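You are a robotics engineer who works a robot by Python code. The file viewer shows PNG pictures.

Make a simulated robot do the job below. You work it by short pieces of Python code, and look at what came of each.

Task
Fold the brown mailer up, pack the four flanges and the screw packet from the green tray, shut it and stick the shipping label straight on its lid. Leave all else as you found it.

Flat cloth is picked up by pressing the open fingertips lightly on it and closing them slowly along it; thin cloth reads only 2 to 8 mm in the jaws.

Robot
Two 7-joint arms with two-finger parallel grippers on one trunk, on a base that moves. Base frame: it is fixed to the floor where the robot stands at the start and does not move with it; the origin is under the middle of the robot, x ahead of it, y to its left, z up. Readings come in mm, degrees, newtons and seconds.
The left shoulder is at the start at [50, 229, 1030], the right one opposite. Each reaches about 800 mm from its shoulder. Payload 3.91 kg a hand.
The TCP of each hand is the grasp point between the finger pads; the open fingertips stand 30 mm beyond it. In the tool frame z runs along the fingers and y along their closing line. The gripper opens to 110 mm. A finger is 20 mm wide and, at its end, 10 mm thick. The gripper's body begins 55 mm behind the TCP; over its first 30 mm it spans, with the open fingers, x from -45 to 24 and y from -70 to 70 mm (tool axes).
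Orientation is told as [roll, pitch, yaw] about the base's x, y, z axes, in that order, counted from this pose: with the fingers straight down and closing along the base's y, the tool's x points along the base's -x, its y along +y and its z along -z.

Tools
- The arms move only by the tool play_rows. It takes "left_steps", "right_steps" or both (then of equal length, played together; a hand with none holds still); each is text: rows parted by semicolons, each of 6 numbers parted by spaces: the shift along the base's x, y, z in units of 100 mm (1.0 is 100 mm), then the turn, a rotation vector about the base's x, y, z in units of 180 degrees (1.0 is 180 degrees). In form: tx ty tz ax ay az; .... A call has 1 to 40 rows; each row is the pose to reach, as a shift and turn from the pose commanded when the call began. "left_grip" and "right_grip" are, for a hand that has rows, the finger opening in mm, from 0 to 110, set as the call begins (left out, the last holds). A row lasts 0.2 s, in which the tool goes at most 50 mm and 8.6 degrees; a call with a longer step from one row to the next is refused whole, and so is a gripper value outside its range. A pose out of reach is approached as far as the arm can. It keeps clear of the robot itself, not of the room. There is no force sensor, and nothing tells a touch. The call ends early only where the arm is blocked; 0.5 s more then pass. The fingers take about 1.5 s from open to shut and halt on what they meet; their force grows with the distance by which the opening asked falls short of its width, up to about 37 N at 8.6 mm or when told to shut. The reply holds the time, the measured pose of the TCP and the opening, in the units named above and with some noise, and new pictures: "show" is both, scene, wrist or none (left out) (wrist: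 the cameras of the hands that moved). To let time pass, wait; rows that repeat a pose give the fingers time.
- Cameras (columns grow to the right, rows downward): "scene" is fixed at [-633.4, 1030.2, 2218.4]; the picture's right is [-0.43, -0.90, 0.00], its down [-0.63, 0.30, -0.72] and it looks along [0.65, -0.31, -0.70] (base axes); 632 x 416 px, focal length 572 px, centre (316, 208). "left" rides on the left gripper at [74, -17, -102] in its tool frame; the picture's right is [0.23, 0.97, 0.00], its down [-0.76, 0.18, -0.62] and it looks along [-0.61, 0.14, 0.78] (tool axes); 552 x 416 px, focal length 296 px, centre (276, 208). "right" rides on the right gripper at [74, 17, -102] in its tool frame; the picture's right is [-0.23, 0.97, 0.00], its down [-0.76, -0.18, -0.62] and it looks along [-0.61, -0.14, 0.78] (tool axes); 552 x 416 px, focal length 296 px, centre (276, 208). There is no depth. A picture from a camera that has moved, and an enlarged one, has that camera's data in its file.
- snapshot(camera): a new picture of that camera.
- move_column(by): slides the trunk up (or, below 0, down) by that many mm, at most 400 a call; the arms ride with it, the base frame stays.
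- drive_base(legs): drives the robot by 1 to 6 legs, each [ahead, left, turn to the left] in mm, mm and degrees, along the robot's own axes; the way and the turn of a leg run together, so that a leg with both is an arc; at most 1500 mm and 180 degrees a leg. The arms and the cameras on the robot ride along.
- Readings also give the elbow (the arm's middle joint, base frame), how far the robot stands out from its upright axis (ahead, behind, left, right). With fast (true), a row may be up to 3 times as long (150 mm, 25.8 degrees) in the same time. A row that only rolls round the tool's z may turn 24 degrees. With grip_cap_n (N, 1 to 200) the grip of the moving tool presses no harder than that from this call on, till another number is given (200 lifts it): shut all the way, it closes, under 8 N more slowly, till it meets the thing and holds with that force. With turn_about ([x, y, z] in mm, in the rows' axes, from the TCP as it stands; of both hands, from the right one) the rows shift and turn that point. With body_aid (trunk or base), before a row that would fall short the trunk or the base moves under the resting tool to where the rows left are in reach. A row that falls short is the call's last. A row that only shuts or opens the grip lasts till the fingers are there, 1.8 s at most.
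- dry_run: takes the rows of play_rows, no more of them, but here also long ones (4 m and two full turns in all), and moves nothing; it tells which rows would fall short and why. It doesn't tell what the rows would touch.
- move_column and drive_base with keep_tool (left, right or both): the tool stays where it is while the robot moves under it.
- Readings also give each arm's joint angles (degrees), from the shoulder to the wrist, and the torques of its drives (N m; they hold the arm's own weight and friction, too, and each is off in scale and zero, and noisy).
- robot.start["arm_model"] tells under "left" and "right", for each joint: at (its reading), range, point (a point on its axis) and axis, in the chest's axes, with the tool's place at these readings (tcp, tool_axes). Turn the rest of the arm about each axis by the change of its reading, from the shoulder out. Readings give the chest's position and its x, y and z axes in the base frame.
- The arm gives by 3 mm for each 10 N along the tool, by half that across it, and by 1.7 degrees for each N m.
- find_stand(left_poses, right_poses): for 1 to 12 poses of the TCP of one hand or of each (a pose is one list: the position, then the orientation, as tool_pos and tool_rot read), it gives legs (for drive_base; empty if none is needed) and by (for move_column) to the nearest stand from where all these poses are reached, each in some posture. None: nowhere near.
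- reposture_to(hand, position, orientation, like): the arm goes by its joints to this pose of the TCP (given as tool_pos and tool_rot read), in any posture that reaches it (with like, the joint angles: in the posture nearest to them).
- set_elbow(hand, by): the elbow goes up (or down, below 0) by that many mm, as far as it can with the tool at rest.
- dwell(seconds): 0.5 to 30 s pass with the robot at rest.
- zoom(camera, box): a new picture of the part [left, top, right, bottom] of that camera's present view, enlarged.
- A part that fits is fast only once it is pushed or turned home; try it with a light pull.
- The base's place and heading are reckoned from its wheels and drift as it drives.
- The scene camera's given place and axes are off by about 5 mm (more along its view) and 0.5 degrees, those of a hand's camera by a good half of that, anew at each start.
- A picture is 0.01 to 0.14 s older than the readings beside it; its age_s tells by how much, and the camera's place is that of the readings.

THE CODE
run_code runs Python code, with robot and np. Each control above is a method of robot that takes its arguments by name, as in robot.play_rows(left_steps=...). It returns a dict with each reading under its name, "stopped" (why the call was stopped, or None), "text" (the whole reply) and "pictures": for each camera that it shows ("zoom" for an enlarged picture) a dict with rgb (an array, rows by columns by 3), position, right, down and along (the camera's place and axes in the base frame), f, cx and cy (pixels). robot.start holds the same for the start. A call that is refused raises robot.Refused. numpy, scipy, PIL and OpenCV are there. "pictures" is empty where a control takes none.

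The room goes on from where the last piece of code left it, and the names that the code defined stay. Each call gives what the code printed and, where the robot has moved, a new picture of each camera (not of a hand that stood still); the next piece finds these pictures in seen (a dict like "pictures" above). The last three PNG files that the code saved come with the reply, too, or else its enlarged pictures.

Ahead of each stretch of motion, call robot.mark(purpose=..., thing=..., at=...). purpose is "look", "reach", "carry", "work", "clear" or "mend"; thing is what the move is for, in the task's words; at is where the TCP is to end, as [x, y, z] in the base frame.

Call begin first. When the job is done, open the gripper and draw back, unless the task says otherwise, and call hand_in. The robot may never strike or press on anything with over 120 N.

Request:
begin()

```text
The code runs in /workdir/runs/start0.
t: 0.0
left_tool_pos: [316.4, 271.6, 1053.3]
left_tool_rot: [0.0, 0.1, 0.0]
left_width: 110.1
left_joint angles: [-8.1, 126.2, 37.1, 119.1, -46.3, 92.3, -135.3]
left_joint torques: [9.05, 4.35, 5.43, -2.97, 0.04, 0.06, -0.11]
left_elbow: [92.9, 472.9, 1218.9]
right_tool_pos: [351.7, 16.8, 1045.7]
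right_tool_rot: [-0.1, 0.0, 0.1]
right_width: 109.7
right_joint angles: [102.1, 7.9, -64.5, 95.4, -74.0, 115.2, -86.2]
right_joint torques: [11.97, 0.7, 3.62, -1.14, -0.03, 0.03, 0.13]
right_elbow: [349.1, -252.5, 1104.1]
trunk travel left (down, up): [-250.0, 253.0]
robot x, y, heading: [0.8, 1.6, 0.3]
stands out: [414.0, 295.0, 546.0, 314.0]
chest position: [-0.2, -0.9, 1029.7]
chest axes: [[1.0, 0.0, 0.0], [0.0, 1.0, 0.0], [0.0, 0.0, 1.0]]
at 0 s; pictures: scene, right, left
```

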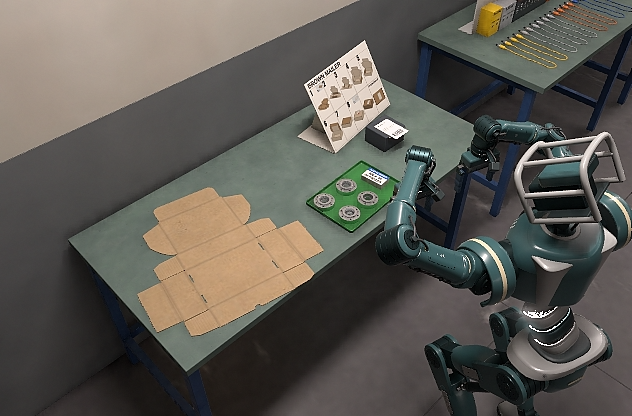

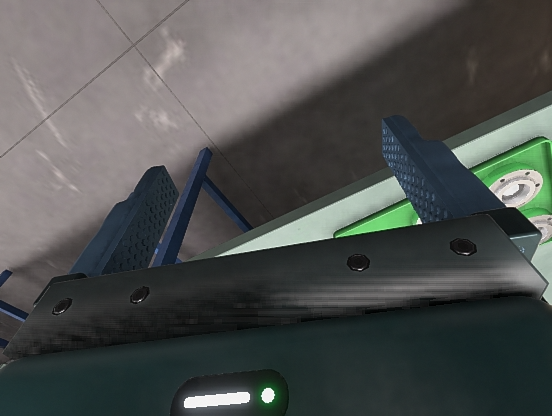

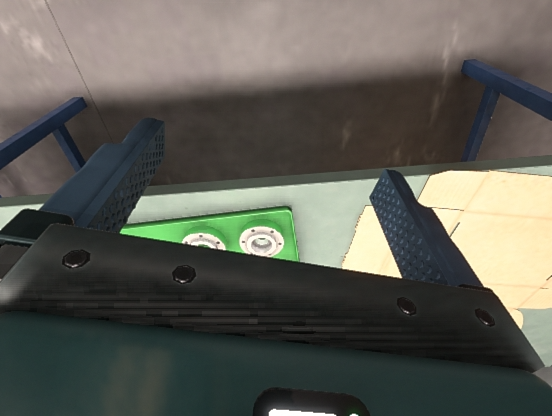

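```python
from PIL import Image
import json
print(robot.start.keys())
print(robot.start['arm_model'])
for k,v in robot.start['pictures'].items():
    print(k, {a:b for a,b in v.items() if a!='rgb'})
def Z(cam, box, name):
    r = robot.zoom(camera=cam, box=box)
    p = r['pictures']['zoom']
    Image.fromarray(p['rgb']).save(name)
    print(name, p['rgb'].shape, {a:b for a,b in p.items() if a!='rgb'})
    return p
z1=Z('scene',[295,35,400,155],'card.png')
z2=Z('scene',[125,175,335,345],'mailer.png')
z3=Z('scene',[295,105,425,240],'tray.png')
```

```text
dict_keys(['stopped', 'text', 't', 'left_tool_pos', 'left_tool_rot', 'left_width', 'left_joint angles', 'left_joint torques', 'left_elbow', 'right_tool_pos', 'right_tool_rot', 'right_width', 'right_joint angles', 'right_joint torques', 'right_elbow', 'trunk travel left (down, up)', 'robot x, y, heading', 'stands out', 'chest position', 'chest axes', 'pictures', 'arm_model'])
{'left': {'at': [-8.08, 126.17, 37.1, 119.06, -46.29, 92.27, -135.27], 'range': [[-66.0, 170.0], [-23.0, 147.0], [-147.0, 147.0], [2.0, 144.0], [-164.0, 164.0], [-115.0, 115.0], [-172.0, 172.0]], 'point': [[50.0, 164.6, 0.0], [50.0, 229.0, 0.0], [57.7, 304.1, 54.3], [92.9, 472.1, 188.5], [170.8, 415.3, 206.1], [315.6, 271.8, 214.2], [315.6, 271.8, 159.2]], 'axis': [[0.0, -1.0, 0.0], [0.9901, 0.0, -0.1406], [-0.0829, -0.8073, -0.5843], [0.5067, 0.4707, -0.7223], [-0.7098, 0.7033, -0.0397], [0.7038, 0.7104, 0.0], [0.0, 0.0, 1.0]], 'slides': [False, False, False, False, False, False, False], 'tcp': [315.6, 271.8, 24.2], 'tool_axes': [[-1.0, 0.0, 0.0], [0.0, 1.0, 0.0], [0.0, 0.0, -1.0]]}, 'right': {'at': [102.11, 7.89, -64.51, 95.4, -74.03, 115.16, -86.17], 'range': [[-66.0, 170.0], [-23.0, 147.0], [-147.0, 147.0], [2.0, 144.0], [-164.0, 164.0], [-115.0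, 115.0], [-172.0, 172.0]], 'point': [[50.0, -164.6, 0.0], [50.0, -229.0, 0.0], [140.1, -241.8, 19.3], [350.8, -253.7, 73.4], [364.4, -168.0, 119.2], [352.1, 16.2, 205.9], [352.1, 16.2, 150.9]], 'axis': [[0.0, -1.0, 0.0], [0.2098, 0.0, -0.9777], [0.9685, -0.1372, 0.2078], [-0.2472, -0.4263, 0.8702], [-0.0604, 0.9031, 0.4252], [-0.9978, -0.0668, 0.0], [0.0, 0.0, -1.0]], 'slides': [False, False, False, False, False, False, False], 'tcp': [352.1, 16.2, 15.9], 'tool_axes': [[-1.0, 0.0, 0.0], [0.0, 1.0, 0.0], [0.0, 0.0, -1.0]]}}
scene {'position': array([-633.4, 1030.2, 2218.4]), 'right': array([-0.4292, -0.9032,  0.    ]), 'down': array([-0.6287,  0.2988, -0.718 ]), 'along': array([ 0.6485, -0.3081, -0.6961]), 'f': 571.5, 'cx': 316.0, 'cy': 208.0, 'age_s': 0.119}
right {'position': array([ 279.8,   32. , 1148.4]), 'right': array([ 2.258e-01,  9.741e-01, -1.000e-04]), 'down': array([ 0.7612, -0.1763,  0.6241]), 'along': array([ 0.608 , -0.141 , -0.7814]), 'f': 296.2, 'cx': 276.0, 'cy': 208.0, 'age_s': 0.11}
left {'position': array([ 242.4,  255.7, 1157.4]), 'right': array([-2.259e-01,  9.741e-01, -9.000e-04]), 'down': array([0.7621, 0.1773, 0.6227]), 'along': array([ 0.6067,  0.14  , -0.7825]), 'f': 296.2, 'cx': 276.0, 'cy': 208.0, 'age_s': 0.111}
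card.png (416, 632, 3) {'position': array([-633.4, 1030.2, 2218.4]), 'right': array([-0.4292, -0.9032,  0.    ]), 'down': array([-0.6287,  0.2988, -0.718 ]), 'along': array([ 0.6485, -0.3081, -0.6961]), 'f': 1981.1, 'cx': 206.8, 'cy': 599.7, 'age_s': 0.119}
mailer.png (416, 632, 3) {'position': array([-633.4, 1030.2, 2218.4]), 'right': array([-0.4292, -0.9032,  0.    ]), 'down': array([-0.6287,  0.2988, -0.718 ]), 'along': array([ 0.6485, -0.3081, -0.6961]), 'f': 1398.4, 'cx': 526.4, 'cy': 80.8, 'age_s': 0.119}
tray.png (416, 632, 3) {'position': array([-633.4, 1030.2, 2218.4]), 'right': array([-0.4292, -0.9032,  0.    ]), 'down': array([-0.6287,  0.2988, -0.718 ]), 'along': array([ 0.6485, -0.3081, -0.6961]), 'f': 1761.0, 'cx': 180.4, 'cy': 317.4, 'age_s': 0.119}
at 0 s; pictures: card.png, mailer.png, tray.png
```

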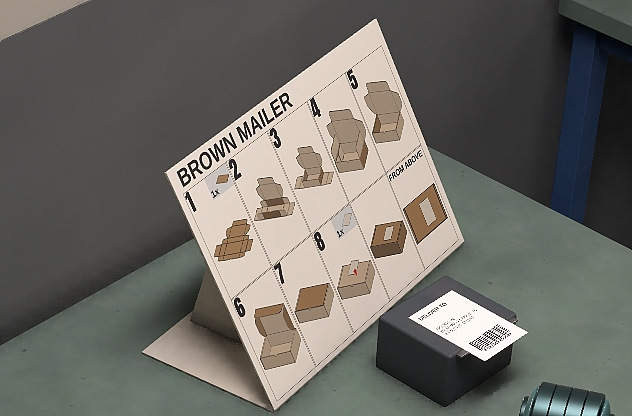

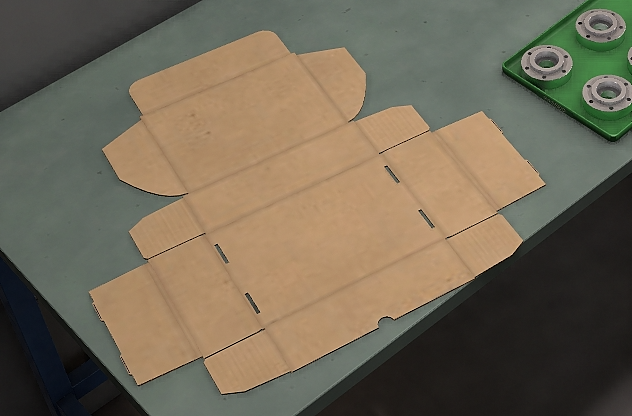

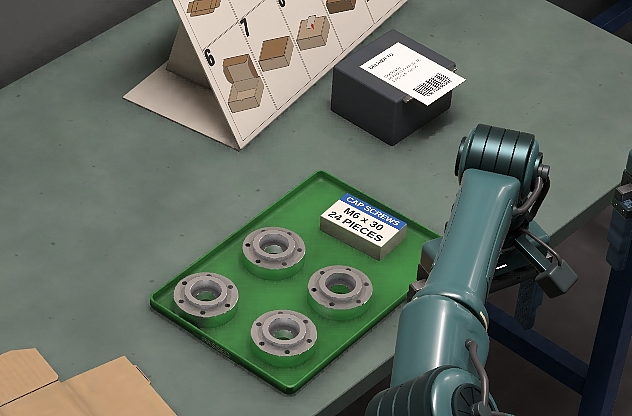

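```python
import cv2
a=Z('scene',[303,60,363,130],'c1.png')
b=Z('scene',[335,42,395,112],'c2.png')
c=Z('scene',[315,85,385,155],'c3.png')
```

```text
c1.png (416, 632, 3) {'position': array([-633.4, 1030.2, 2218.4]), 'right': array([-0.4292, -0.9032,  0.    ]), 'down': array([-0.6287,  0.2988, -0.718 ]), 'along': array([ 0.6485, -0.3081, -0.6961]), 'f': 3396.2, 'cx': 215.0, 'cy': 879.5, 'age_s': 0.119}
c2.png (416, 632, 3) {'position': array([-633.4, 1030.2, 2218.4]), 'right': array([-0.4292, -0.9032,  0.    ]), 'down': array([-0.6287,  0.2988, -0.718 ]), 'along': array([ 0.6485, -0.3081, -0.6961]), 'f': 3396.2, 'cx': 24.8, 'cy': 986.5, 'age_s': 0.119}
c3.png (416, 632, 3) {'position': array([-633.4, 1030.2, 2218.4]), 'right': array([-0.4292, -0.9032,  0.    ]), 'down': array([-0.6287,  0.2988, -0.718 ]), 'along': array([ 0.6485, -0.3081, -0.6961]), 'f': 3396.2, 'cx': 113.9, 'cy': 731.0, 'age_s': 0.119}
at 0 s; pictures: c1.png, c2.png, c3.png
```

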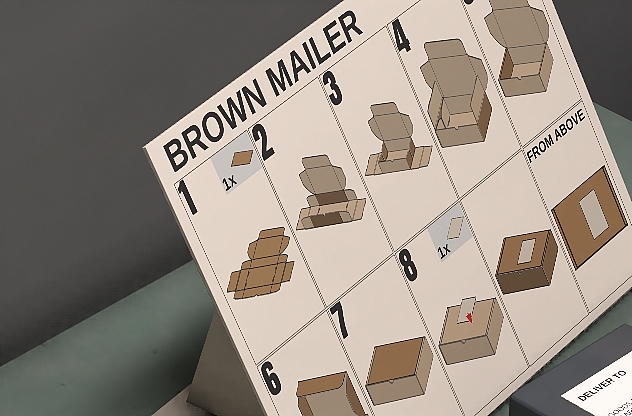

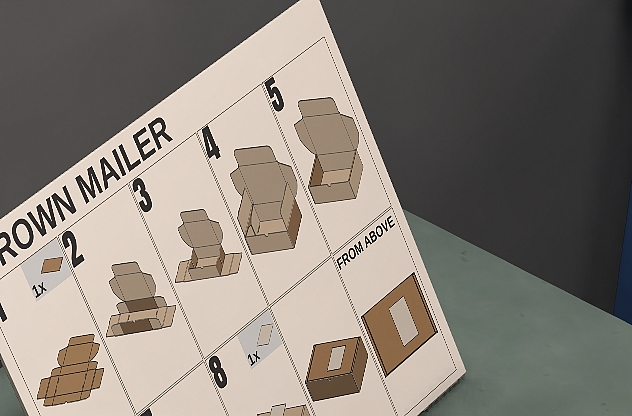

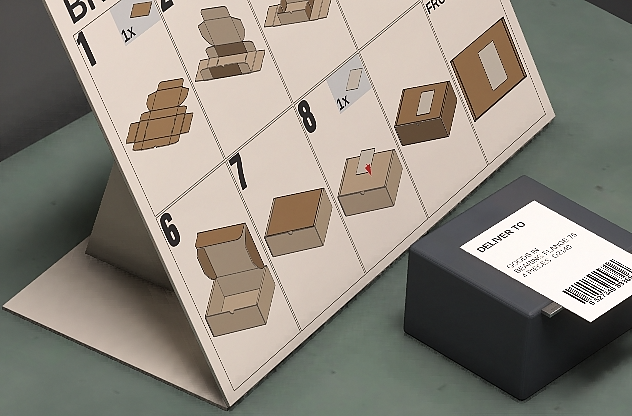

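```python
def mosaic(cam, box, scale=6, tile=(104,68)):
    # assemble a 6x picture
    l,t,r,b=box
    W=int((r-l)*scale); H=int((b-t)*scale)
    out=np.zeros((H,W,3),np.uint8)
    base=robot.snapshot(camera=cam)['pictures'][cam]
    f0,cx0,cy0=base['f'],base['cx'],base['cy']
    hh,ww=base['rgb'].shape[:2]
    tw=ww/scale; th=hh/scale
    ys=np.arange(t,b,th-4); xs=np.arange(l,r,tw-4)
    for y in ys:
        for x in xs:
            x0=min(x,ww-tw); y0=min(y,hh-th)
            p=robot.zoom(camera=cam,box=[float(x0),float(y0),float(x0+tw),float(y0+th)])['pictures']['zoom']
            s=p['f']/f0
            # out pixel (u,v) -> base px (l+u/scale) -> zoom px
            M=np.array([[s/scale,0,(l-cx0)*s+p['cx']+ (0.5*s/scale-0.5)],[0,s/scale,(t-cy0)*s+p['cy']+(0.5*s/scale-0.5)]])
            w=cv2.warpAffine(p['rgb'],M,(W,H),flags=cv2.INTER_LINEAR|cv2.WARP_INVERSE_MAP)
            m=cv2.warpAffine(np.full(p['rgb'].shape[:2],255,np.uint8),M,(W,H),flags=cv2.INTER_LINEAR|cv2.WARP_INVERSE_MAP)==255
            out[m]=w[m]
    d=dict(base); d['rgb']=out; d['f']=f0*scale; d['cx']=(cx0-l)*scale; d['cy']=(cy0-t)*scale
    return d
mc=mosaic('scene',[295,35,400,160])
def tobase(p,uv): 
    return ((np.array(uv)-[p['cx'],p['cy']])/p['f'])
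def conv(p,q,uv):
    return tobase(p,uv)*q['f']+[q['cx'],q['cy']]
src=np.float32([conv(z1,mc,x) for x in [(166,171),(377,19),(464,243),(275,410)]])
dst=np.float32([(0,0),(1500,0),(1500,1050),(0,1050)])
Hh=cv2.getPerspectiveTransform(src,dst)
Image.fromarray(cv2.warpPerspective(mc['rgb'],Hh,(1500,1050),flags=cv2.INTER_CUBIC)).save('cardrect.png')
```

```text
at 0 s; pictures: cardrect.png
```

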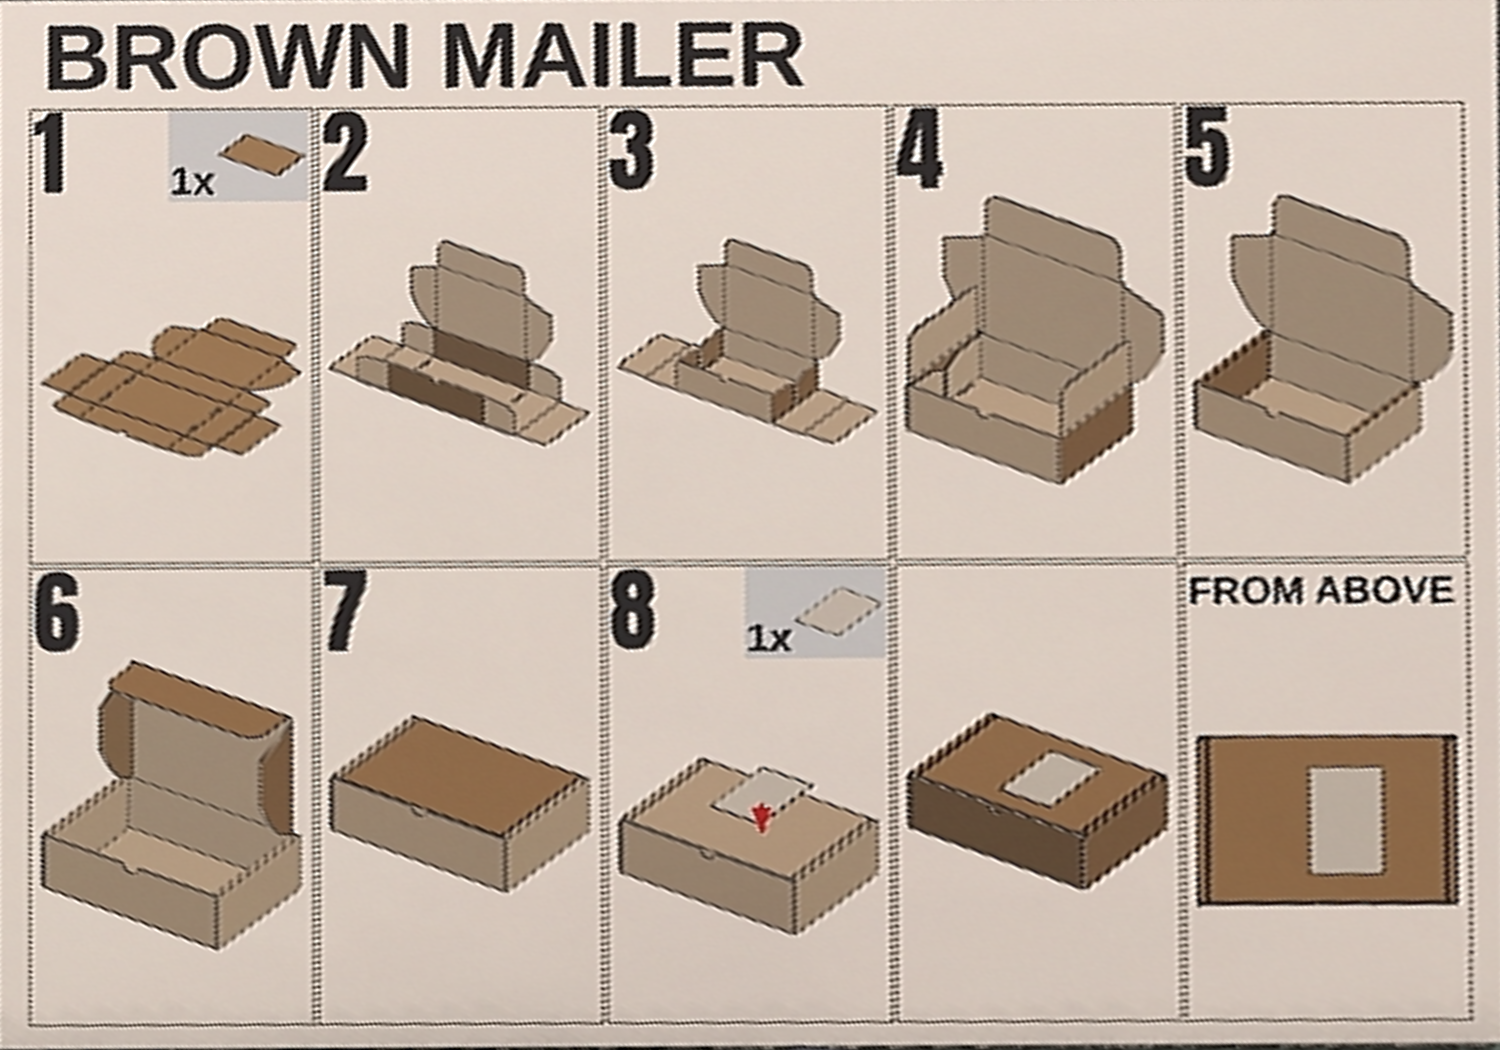

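```python
ms=mosaic('scene',[60,30,480,390])
Image.fromarray(ms['rgb']).save('ms.png')
ml=mosaic('left',[330,150,552,350],scale=4)
Image.fromarray(ml['rgb']).save('ml.png')
ml2=mosaic('left',[100,170,380,290],scale=4)
Image.fromarray(ml2['rgb']).save('ml2.png')
```

```text
at 0 s; pictures: ml.png, ml2.png
```

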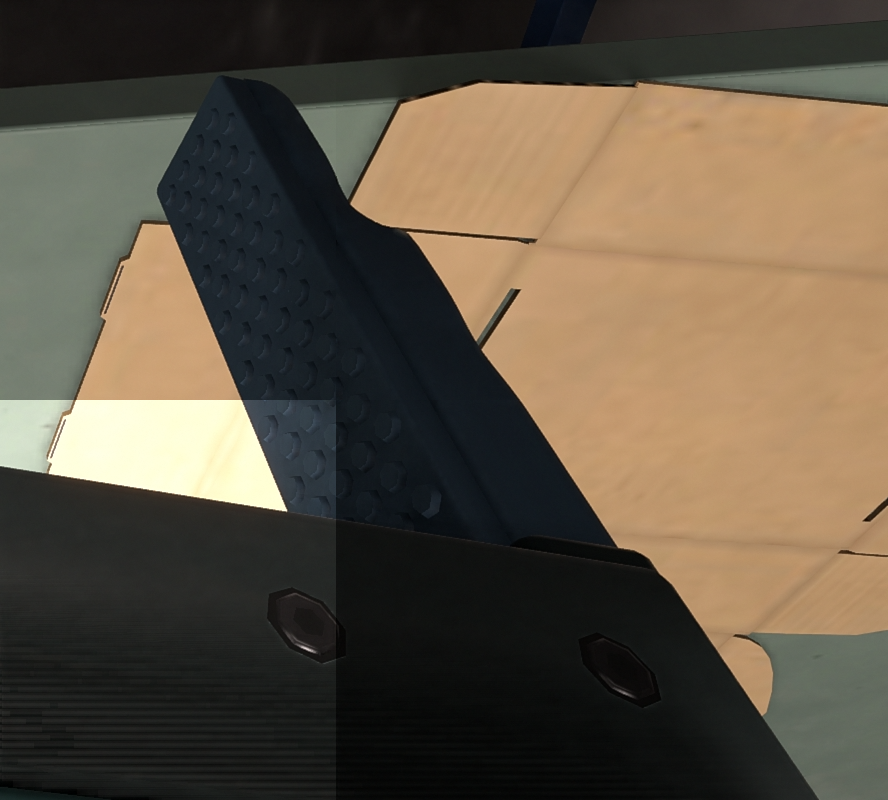

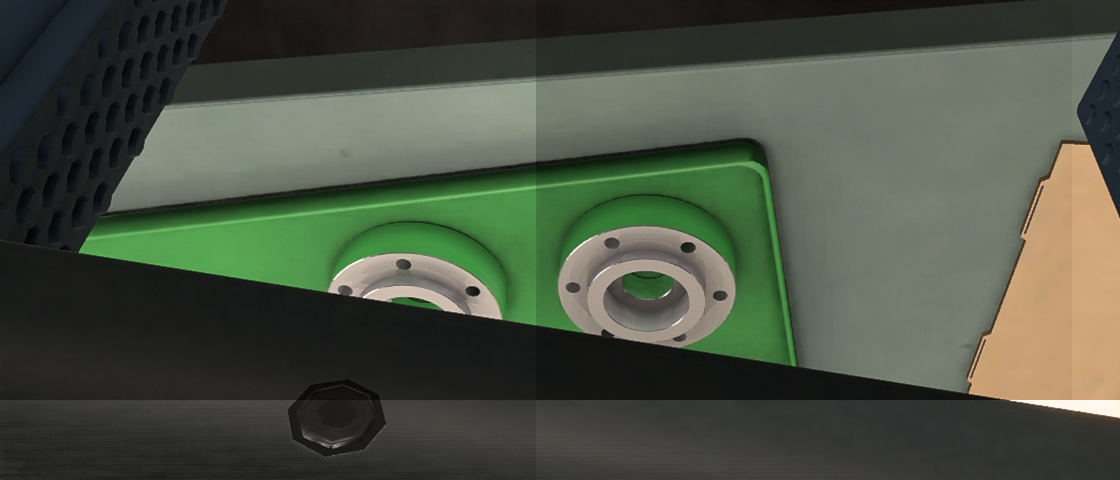

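```python
def ray(p,uv):
    d=p['along']+p['right']*(uv[0]-p['cx'])/p['f']+p['down']*(uv[1]-p['cy'])/p['f']
    return np.array(p['position'],float), d/np.linalg.norm(d)
def onz(p,uv,z):
    o,d=ray(p,uv); return o+d*(z-o[2])/d[2]
def proj(p,X):
    X=np.asarray(X,float)-p['position']
    z=X@p['along']
    return np.stack([p['cx']+p['f']*(X@p['right'])/z, p['cy']+p['f']*(X@p['down'])/z],-1)
def tri(*obs):
    A=np.zeros((3,3));b=np.zeros(3);R=[]
    for p,uv in obs:
        o,d=ray(p,uv);M=np.eye(3)-np.outer(d,d);A+=M;b+=M@o;R.append((o,M))
    X=np.linalg.solve(A,b)
    return X.round(1),[round(float(np.linalg.norm(M@(X-o))),1) for o,M in R]
np.set_printoptions(suppress=True,precision=1,linewidth=150)
print(tri((ml,(636,84)),(z2,(475,277))))
print(tri((ml,(535,241)),(z2,(446,239))))
print(tri((ml,(141,222)),(z2,(545,183))))
print(tri((ml,(400,101)),(z2,(523,240))))
print(tri((ml,(840,551)),(z2,(205,233))))
print(tri((ml,(517,289)),(z2,(432,227))))
print(tri((ml2,(647,295)),(z3,(283,328))))
Image.fromarray(ms['rgb'][850:1900,400:1650]).save('ms1.png')
```

```text
(array([397. , 611.3, 786.4]), [4.0, 4.0])
(array([471.1, 620.6, 785.9]), [4.0, 4.0])
(array([499.4, 461. , 787.8]), [6.2, 6.2])
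(array([423.2, 530.3, 788.3]), [4.9, 4.9])
(array([620.7, 904.5, 781.7]), [4.0, 4.0])
(array([496.7, 629.6, 785.9]), [4.9, 4.9])
(array([602.8, 312. , 809.3]), [8.0, 8.0])
at 0 s; pictures: ms1.png
```

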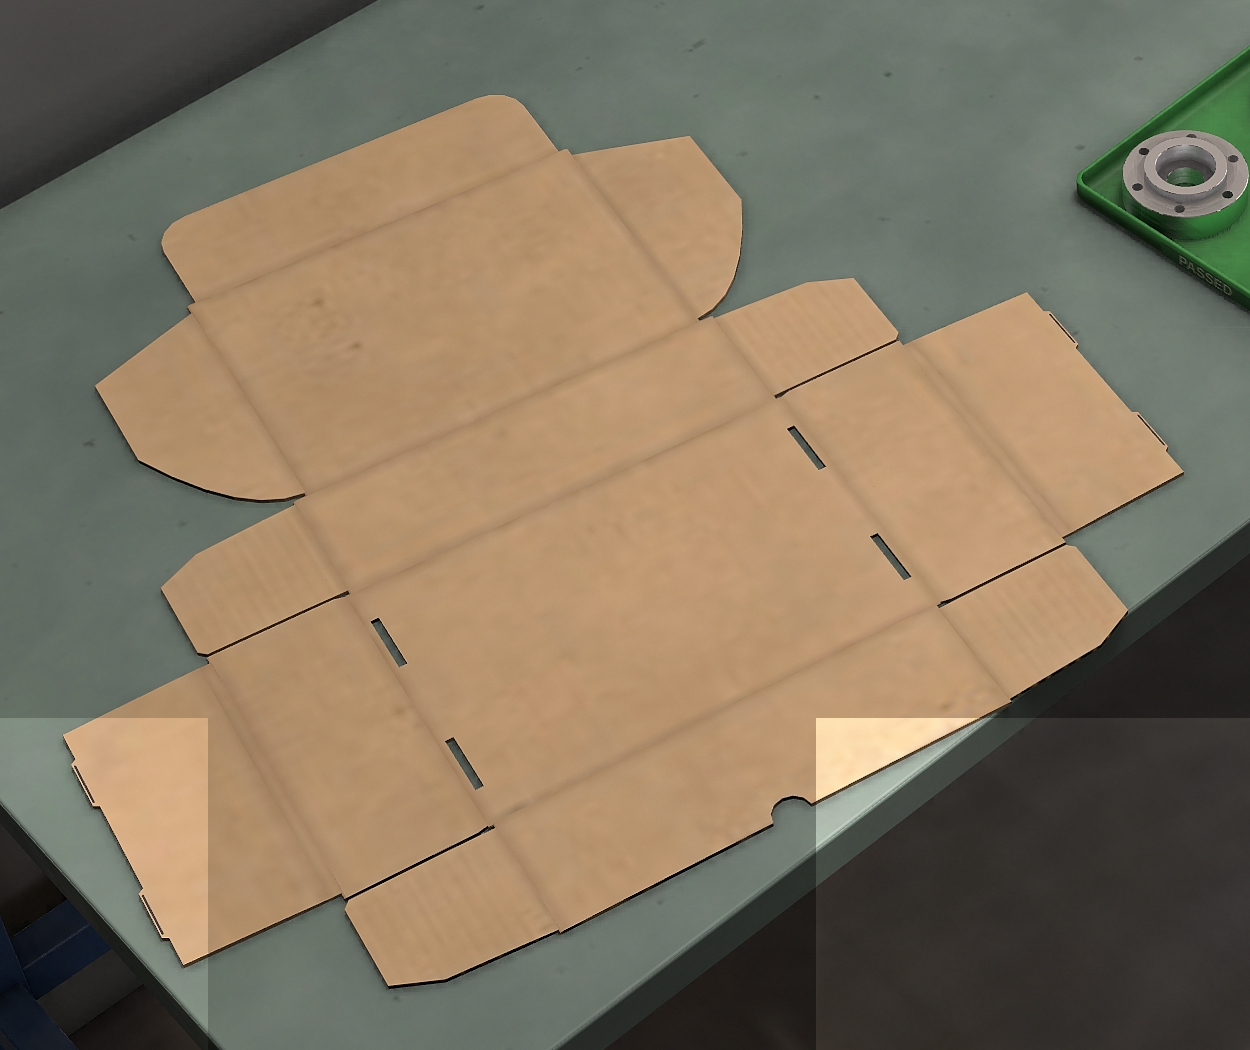

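```python
def topview(p,z,x0,x1,y0,y1,s=2,grid=50):
    # image: up=+x, left=+y
    W=int((y1-y0)*s);H=int((x1-x0)*s)
    u,v=np.meshgrid(np.arange(W),np.arange(H))
    X=np.stack([x1-v/s,y1-u/s,np.full(u.shape,z,float)],-1)
    uv=proj(p,X).astype(np.float32)
    im=cv2.remap(p['rgb'],uv[...,0],uv[...,1],cv2.INTER_CUBIC)
    if grid:
        for x in range(int(np.ceil(x0/grid))*grid,int(x1),grid):
            vv=int((x1-x)*s); cv2.line(im,(0,vv),(12,vv),(255,255,0),1); cv2.putText(im,str(x),(14,vv+4),0,0.4,(255,255,0),1)
            for y in range(int(np.ceil(y0/grid))*grid,int(y1),grid):
                cv2.circle(im,(int((y1-y)*s),vv),1,(0,255,255),-1)
        for y in range(int(np.ceil(y0/grid))*grid,int(y1),grid):
            uu=int((y1-y)*s); cv2.line(im,(uu,0),(uu,12),(255,255,0),1); cv2.putText(im,str(y),(uu-12,24),0,0.4,(255,255,0),1)
    return im
Image.fromarray(topview(ms,785,300,1150,-450,1200,s=0.9,grid=100)).save('top0.png')
Image.fromarray(topview(ms,786,350,980,420,1120,s=2)).save('top1.png')
```

```text
at 0 s; pictures: top0.png, top1.png
```

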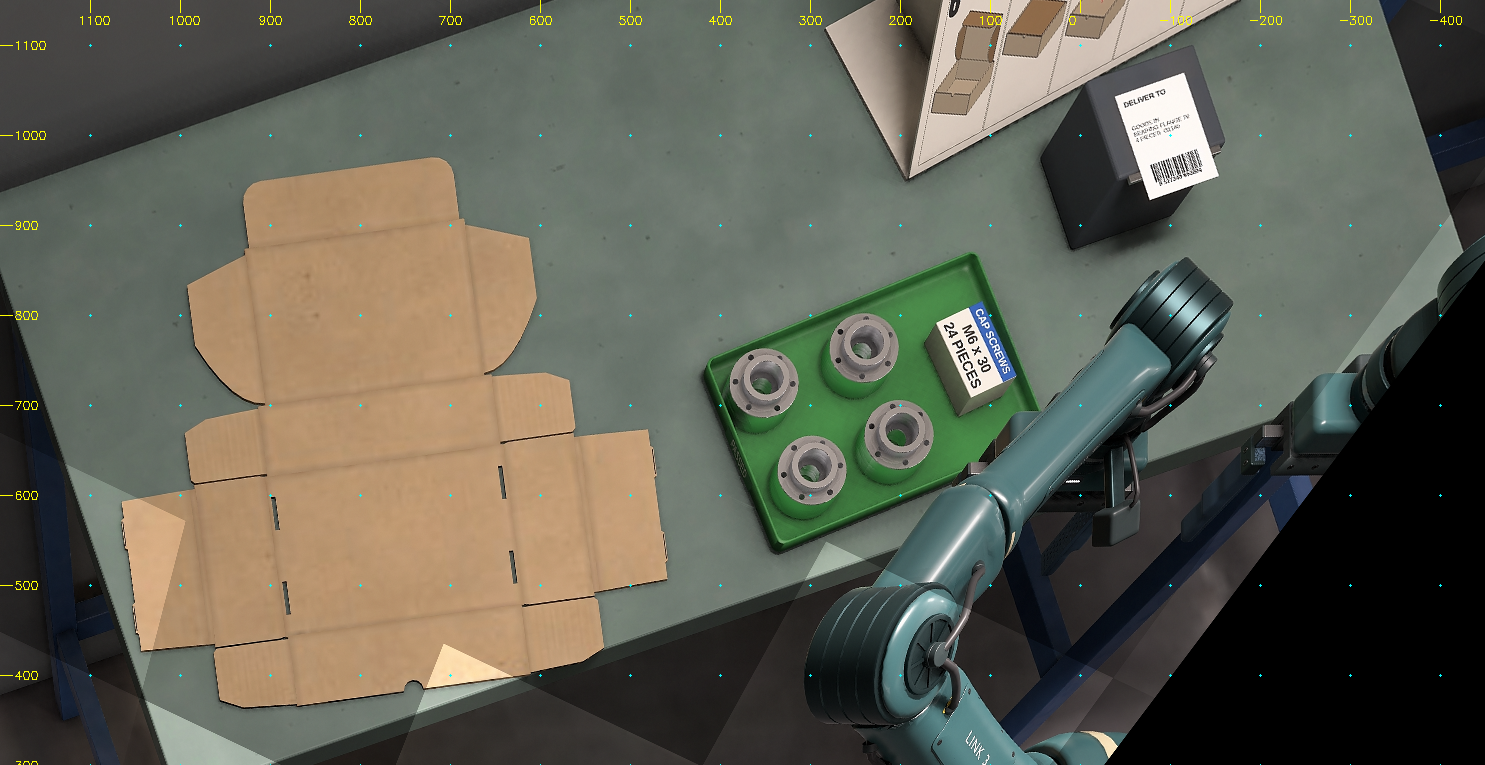

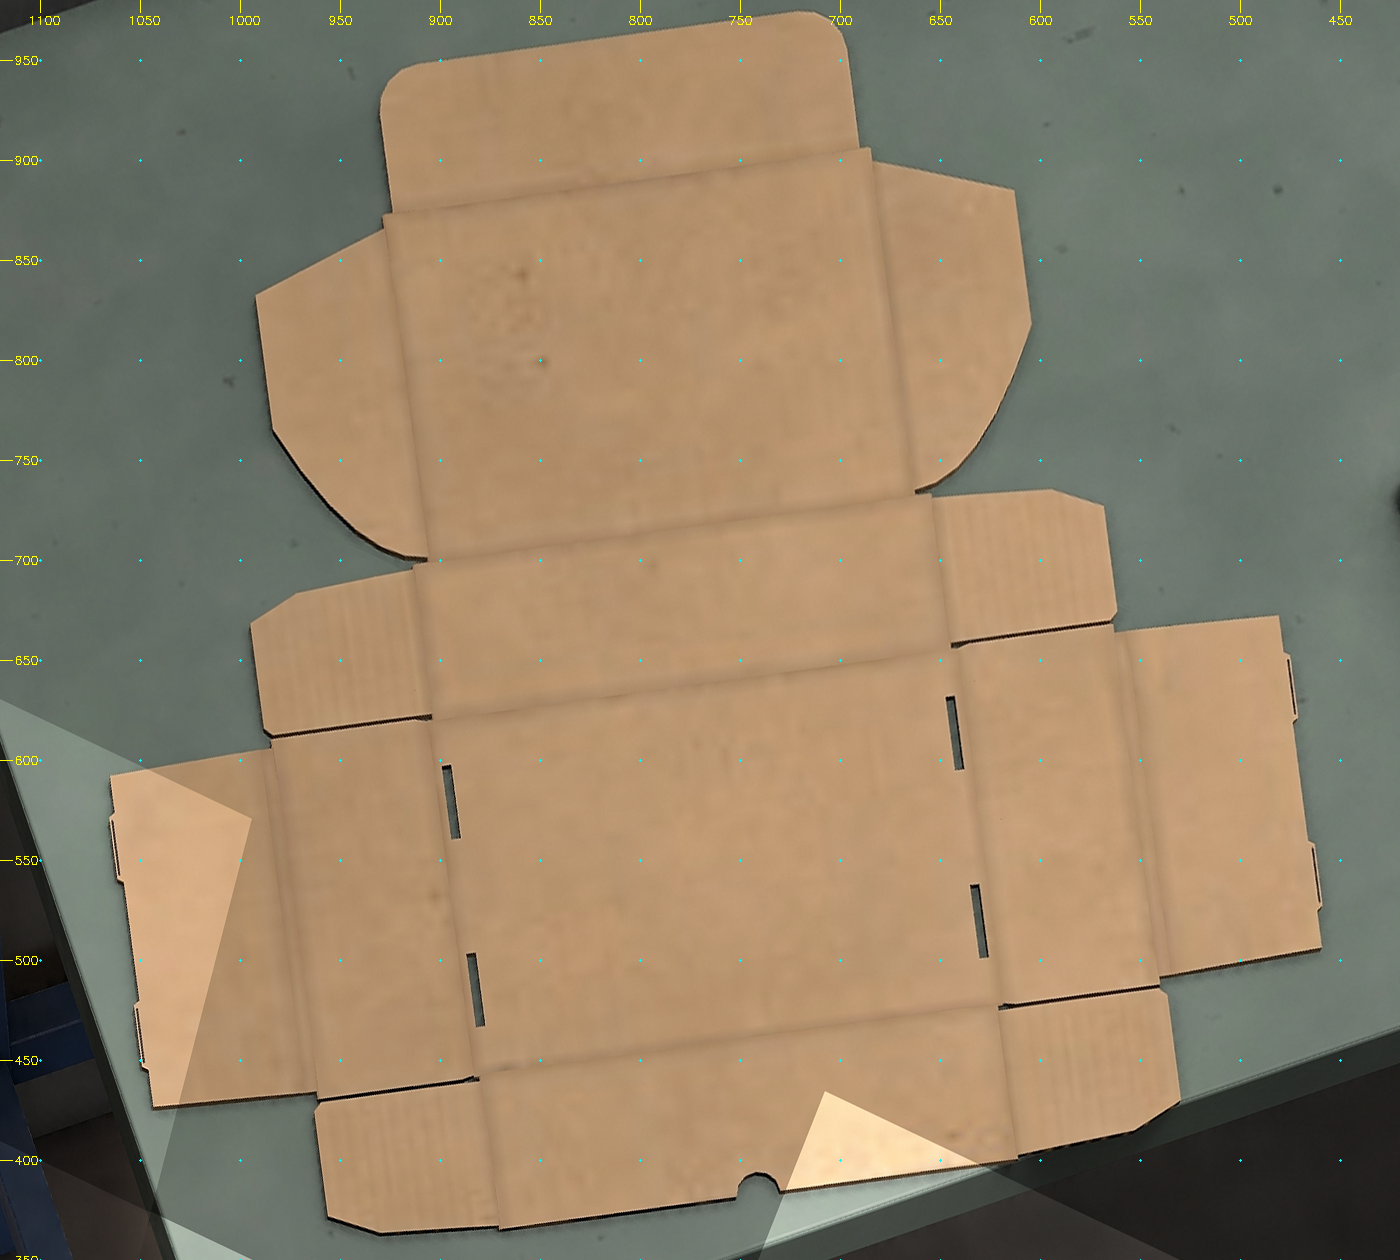

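```python
def frame(x,y,deg,z=0):
    a=np.radians(deg);T=np.eye(4);T[:3,:3]=[[np.cos(a),-np.sin(a),0],[np.sin(a),np.cos(a),0],[0,0,1]];T[:3,3]=[x,y,z];return T
def tp(T,P): return np.asarray(P,float)@T[:3,:3].T+T[:3,3]
def topT(p,T,z,x0,x1,y0,y1,s=2,grid=50):
    q=dict(p);Ti=np.linalg.inv(T)
    q['position']=tp(Ti,p['position'])
    for k in('right','down','along'): q[k]=Ti[:3,:3]@p[k]
    return topview(q,z,x0,x1,y0,y1,s,grid)
B0=frame(549,762.5,7.7)
im=topT(ms,B0,786,-200,430,-330,330,s=2.2)
Image.fromarray(im).save('top2.png')
a=Z('scene',[135,260,215,340],'e1.png')
b=Z('scene',[135,215,215,285],'e2.png')
Image.fromarray(np.vstack([a['rgb'],b['rgb']])).resize((1264,1664),Image.LANCZOS).save('e.png')
Image.fromarray(im).save('top2.png')
```

```text
e1.png (416, 632, 3) {'position': array([-633.4, 1030.2, 2218.4]), 'right': array([-0.4, -0.9,  0. ]), 'down': array([-0.6,  0.3, -0.7]), 'along': array([ 0.6, -0.3, -0.7]), 'f': 2971.7, 'cx': 1049.2, 'cy': -270.4, 'age_s': 0.119}
e2.png (416, 632, 3) {'position': array([-633.4, 1030.2, 2218.4]), 'right': array([-0.4, -0.9,  0. ]), 'down': array([-0.6,  0.3, -0.7]), 'along': array([ 0.6, -0.3, -0.7]), 'f': 3396.2, 'cx': 1153.9, 'cy': -41.6, 'age_s': 0.119}
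at 0 s; pictures: e2.png, e.png, top2.png
```

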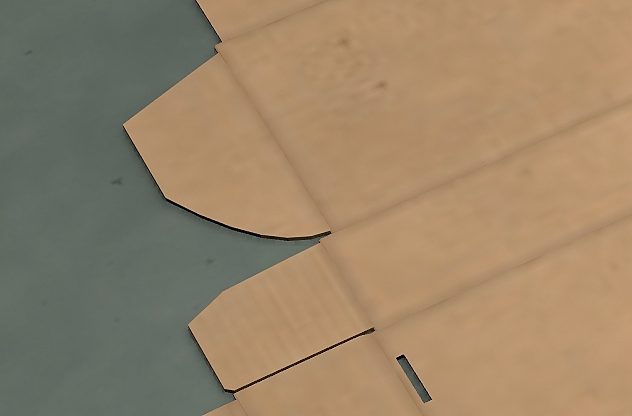

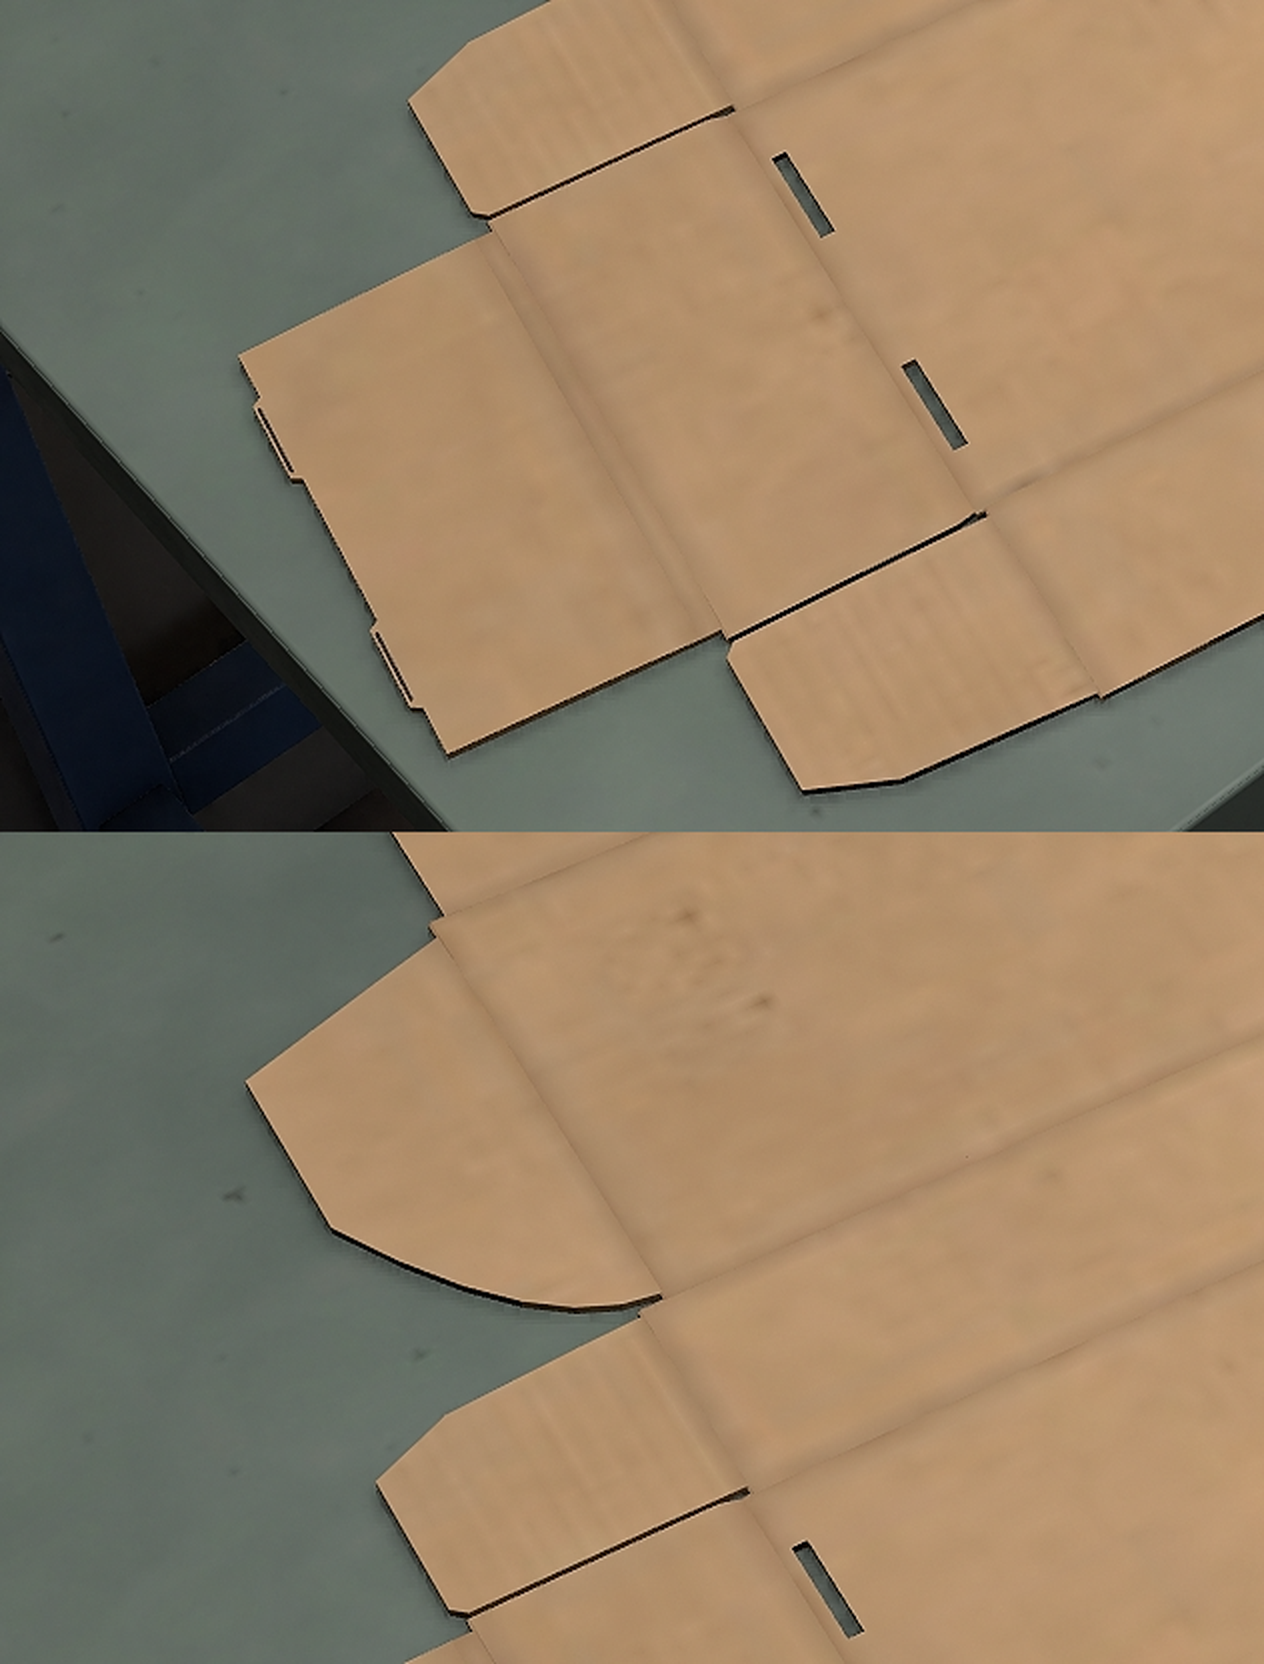

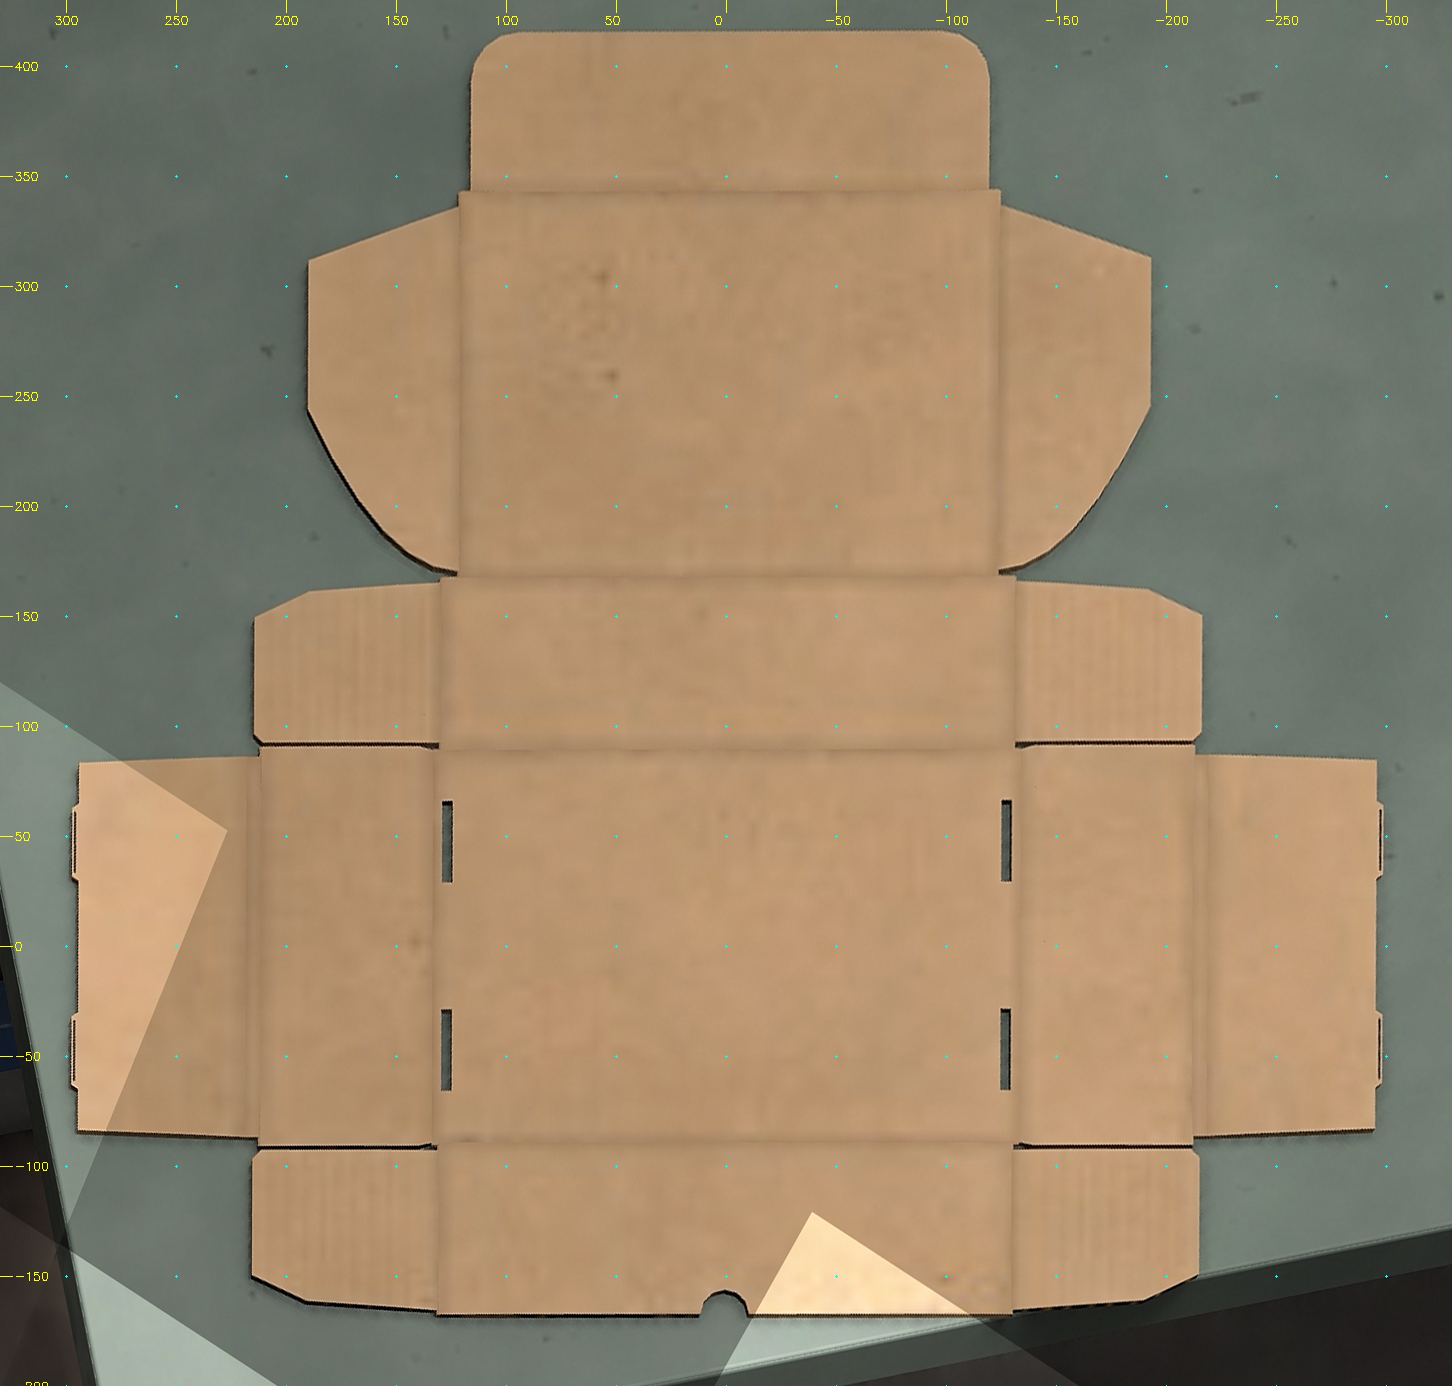

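```python
m1=mosaic('scene',[370,100,540,240])
Image.fromarray(m1['rgb']).save('h1.png')
m2=mosaic('scene',[400,250,632,416],scale=4)
Image.fromarray(m2['rgb']).save('h2.png')
m3=mosaic('scene',[50,220,300,416],scale=4)
Image.fromarray(m3['rgb']).save('h3.png')
```

```text
at 0 s; pictures: h1.png, h2.png, h3.png
```

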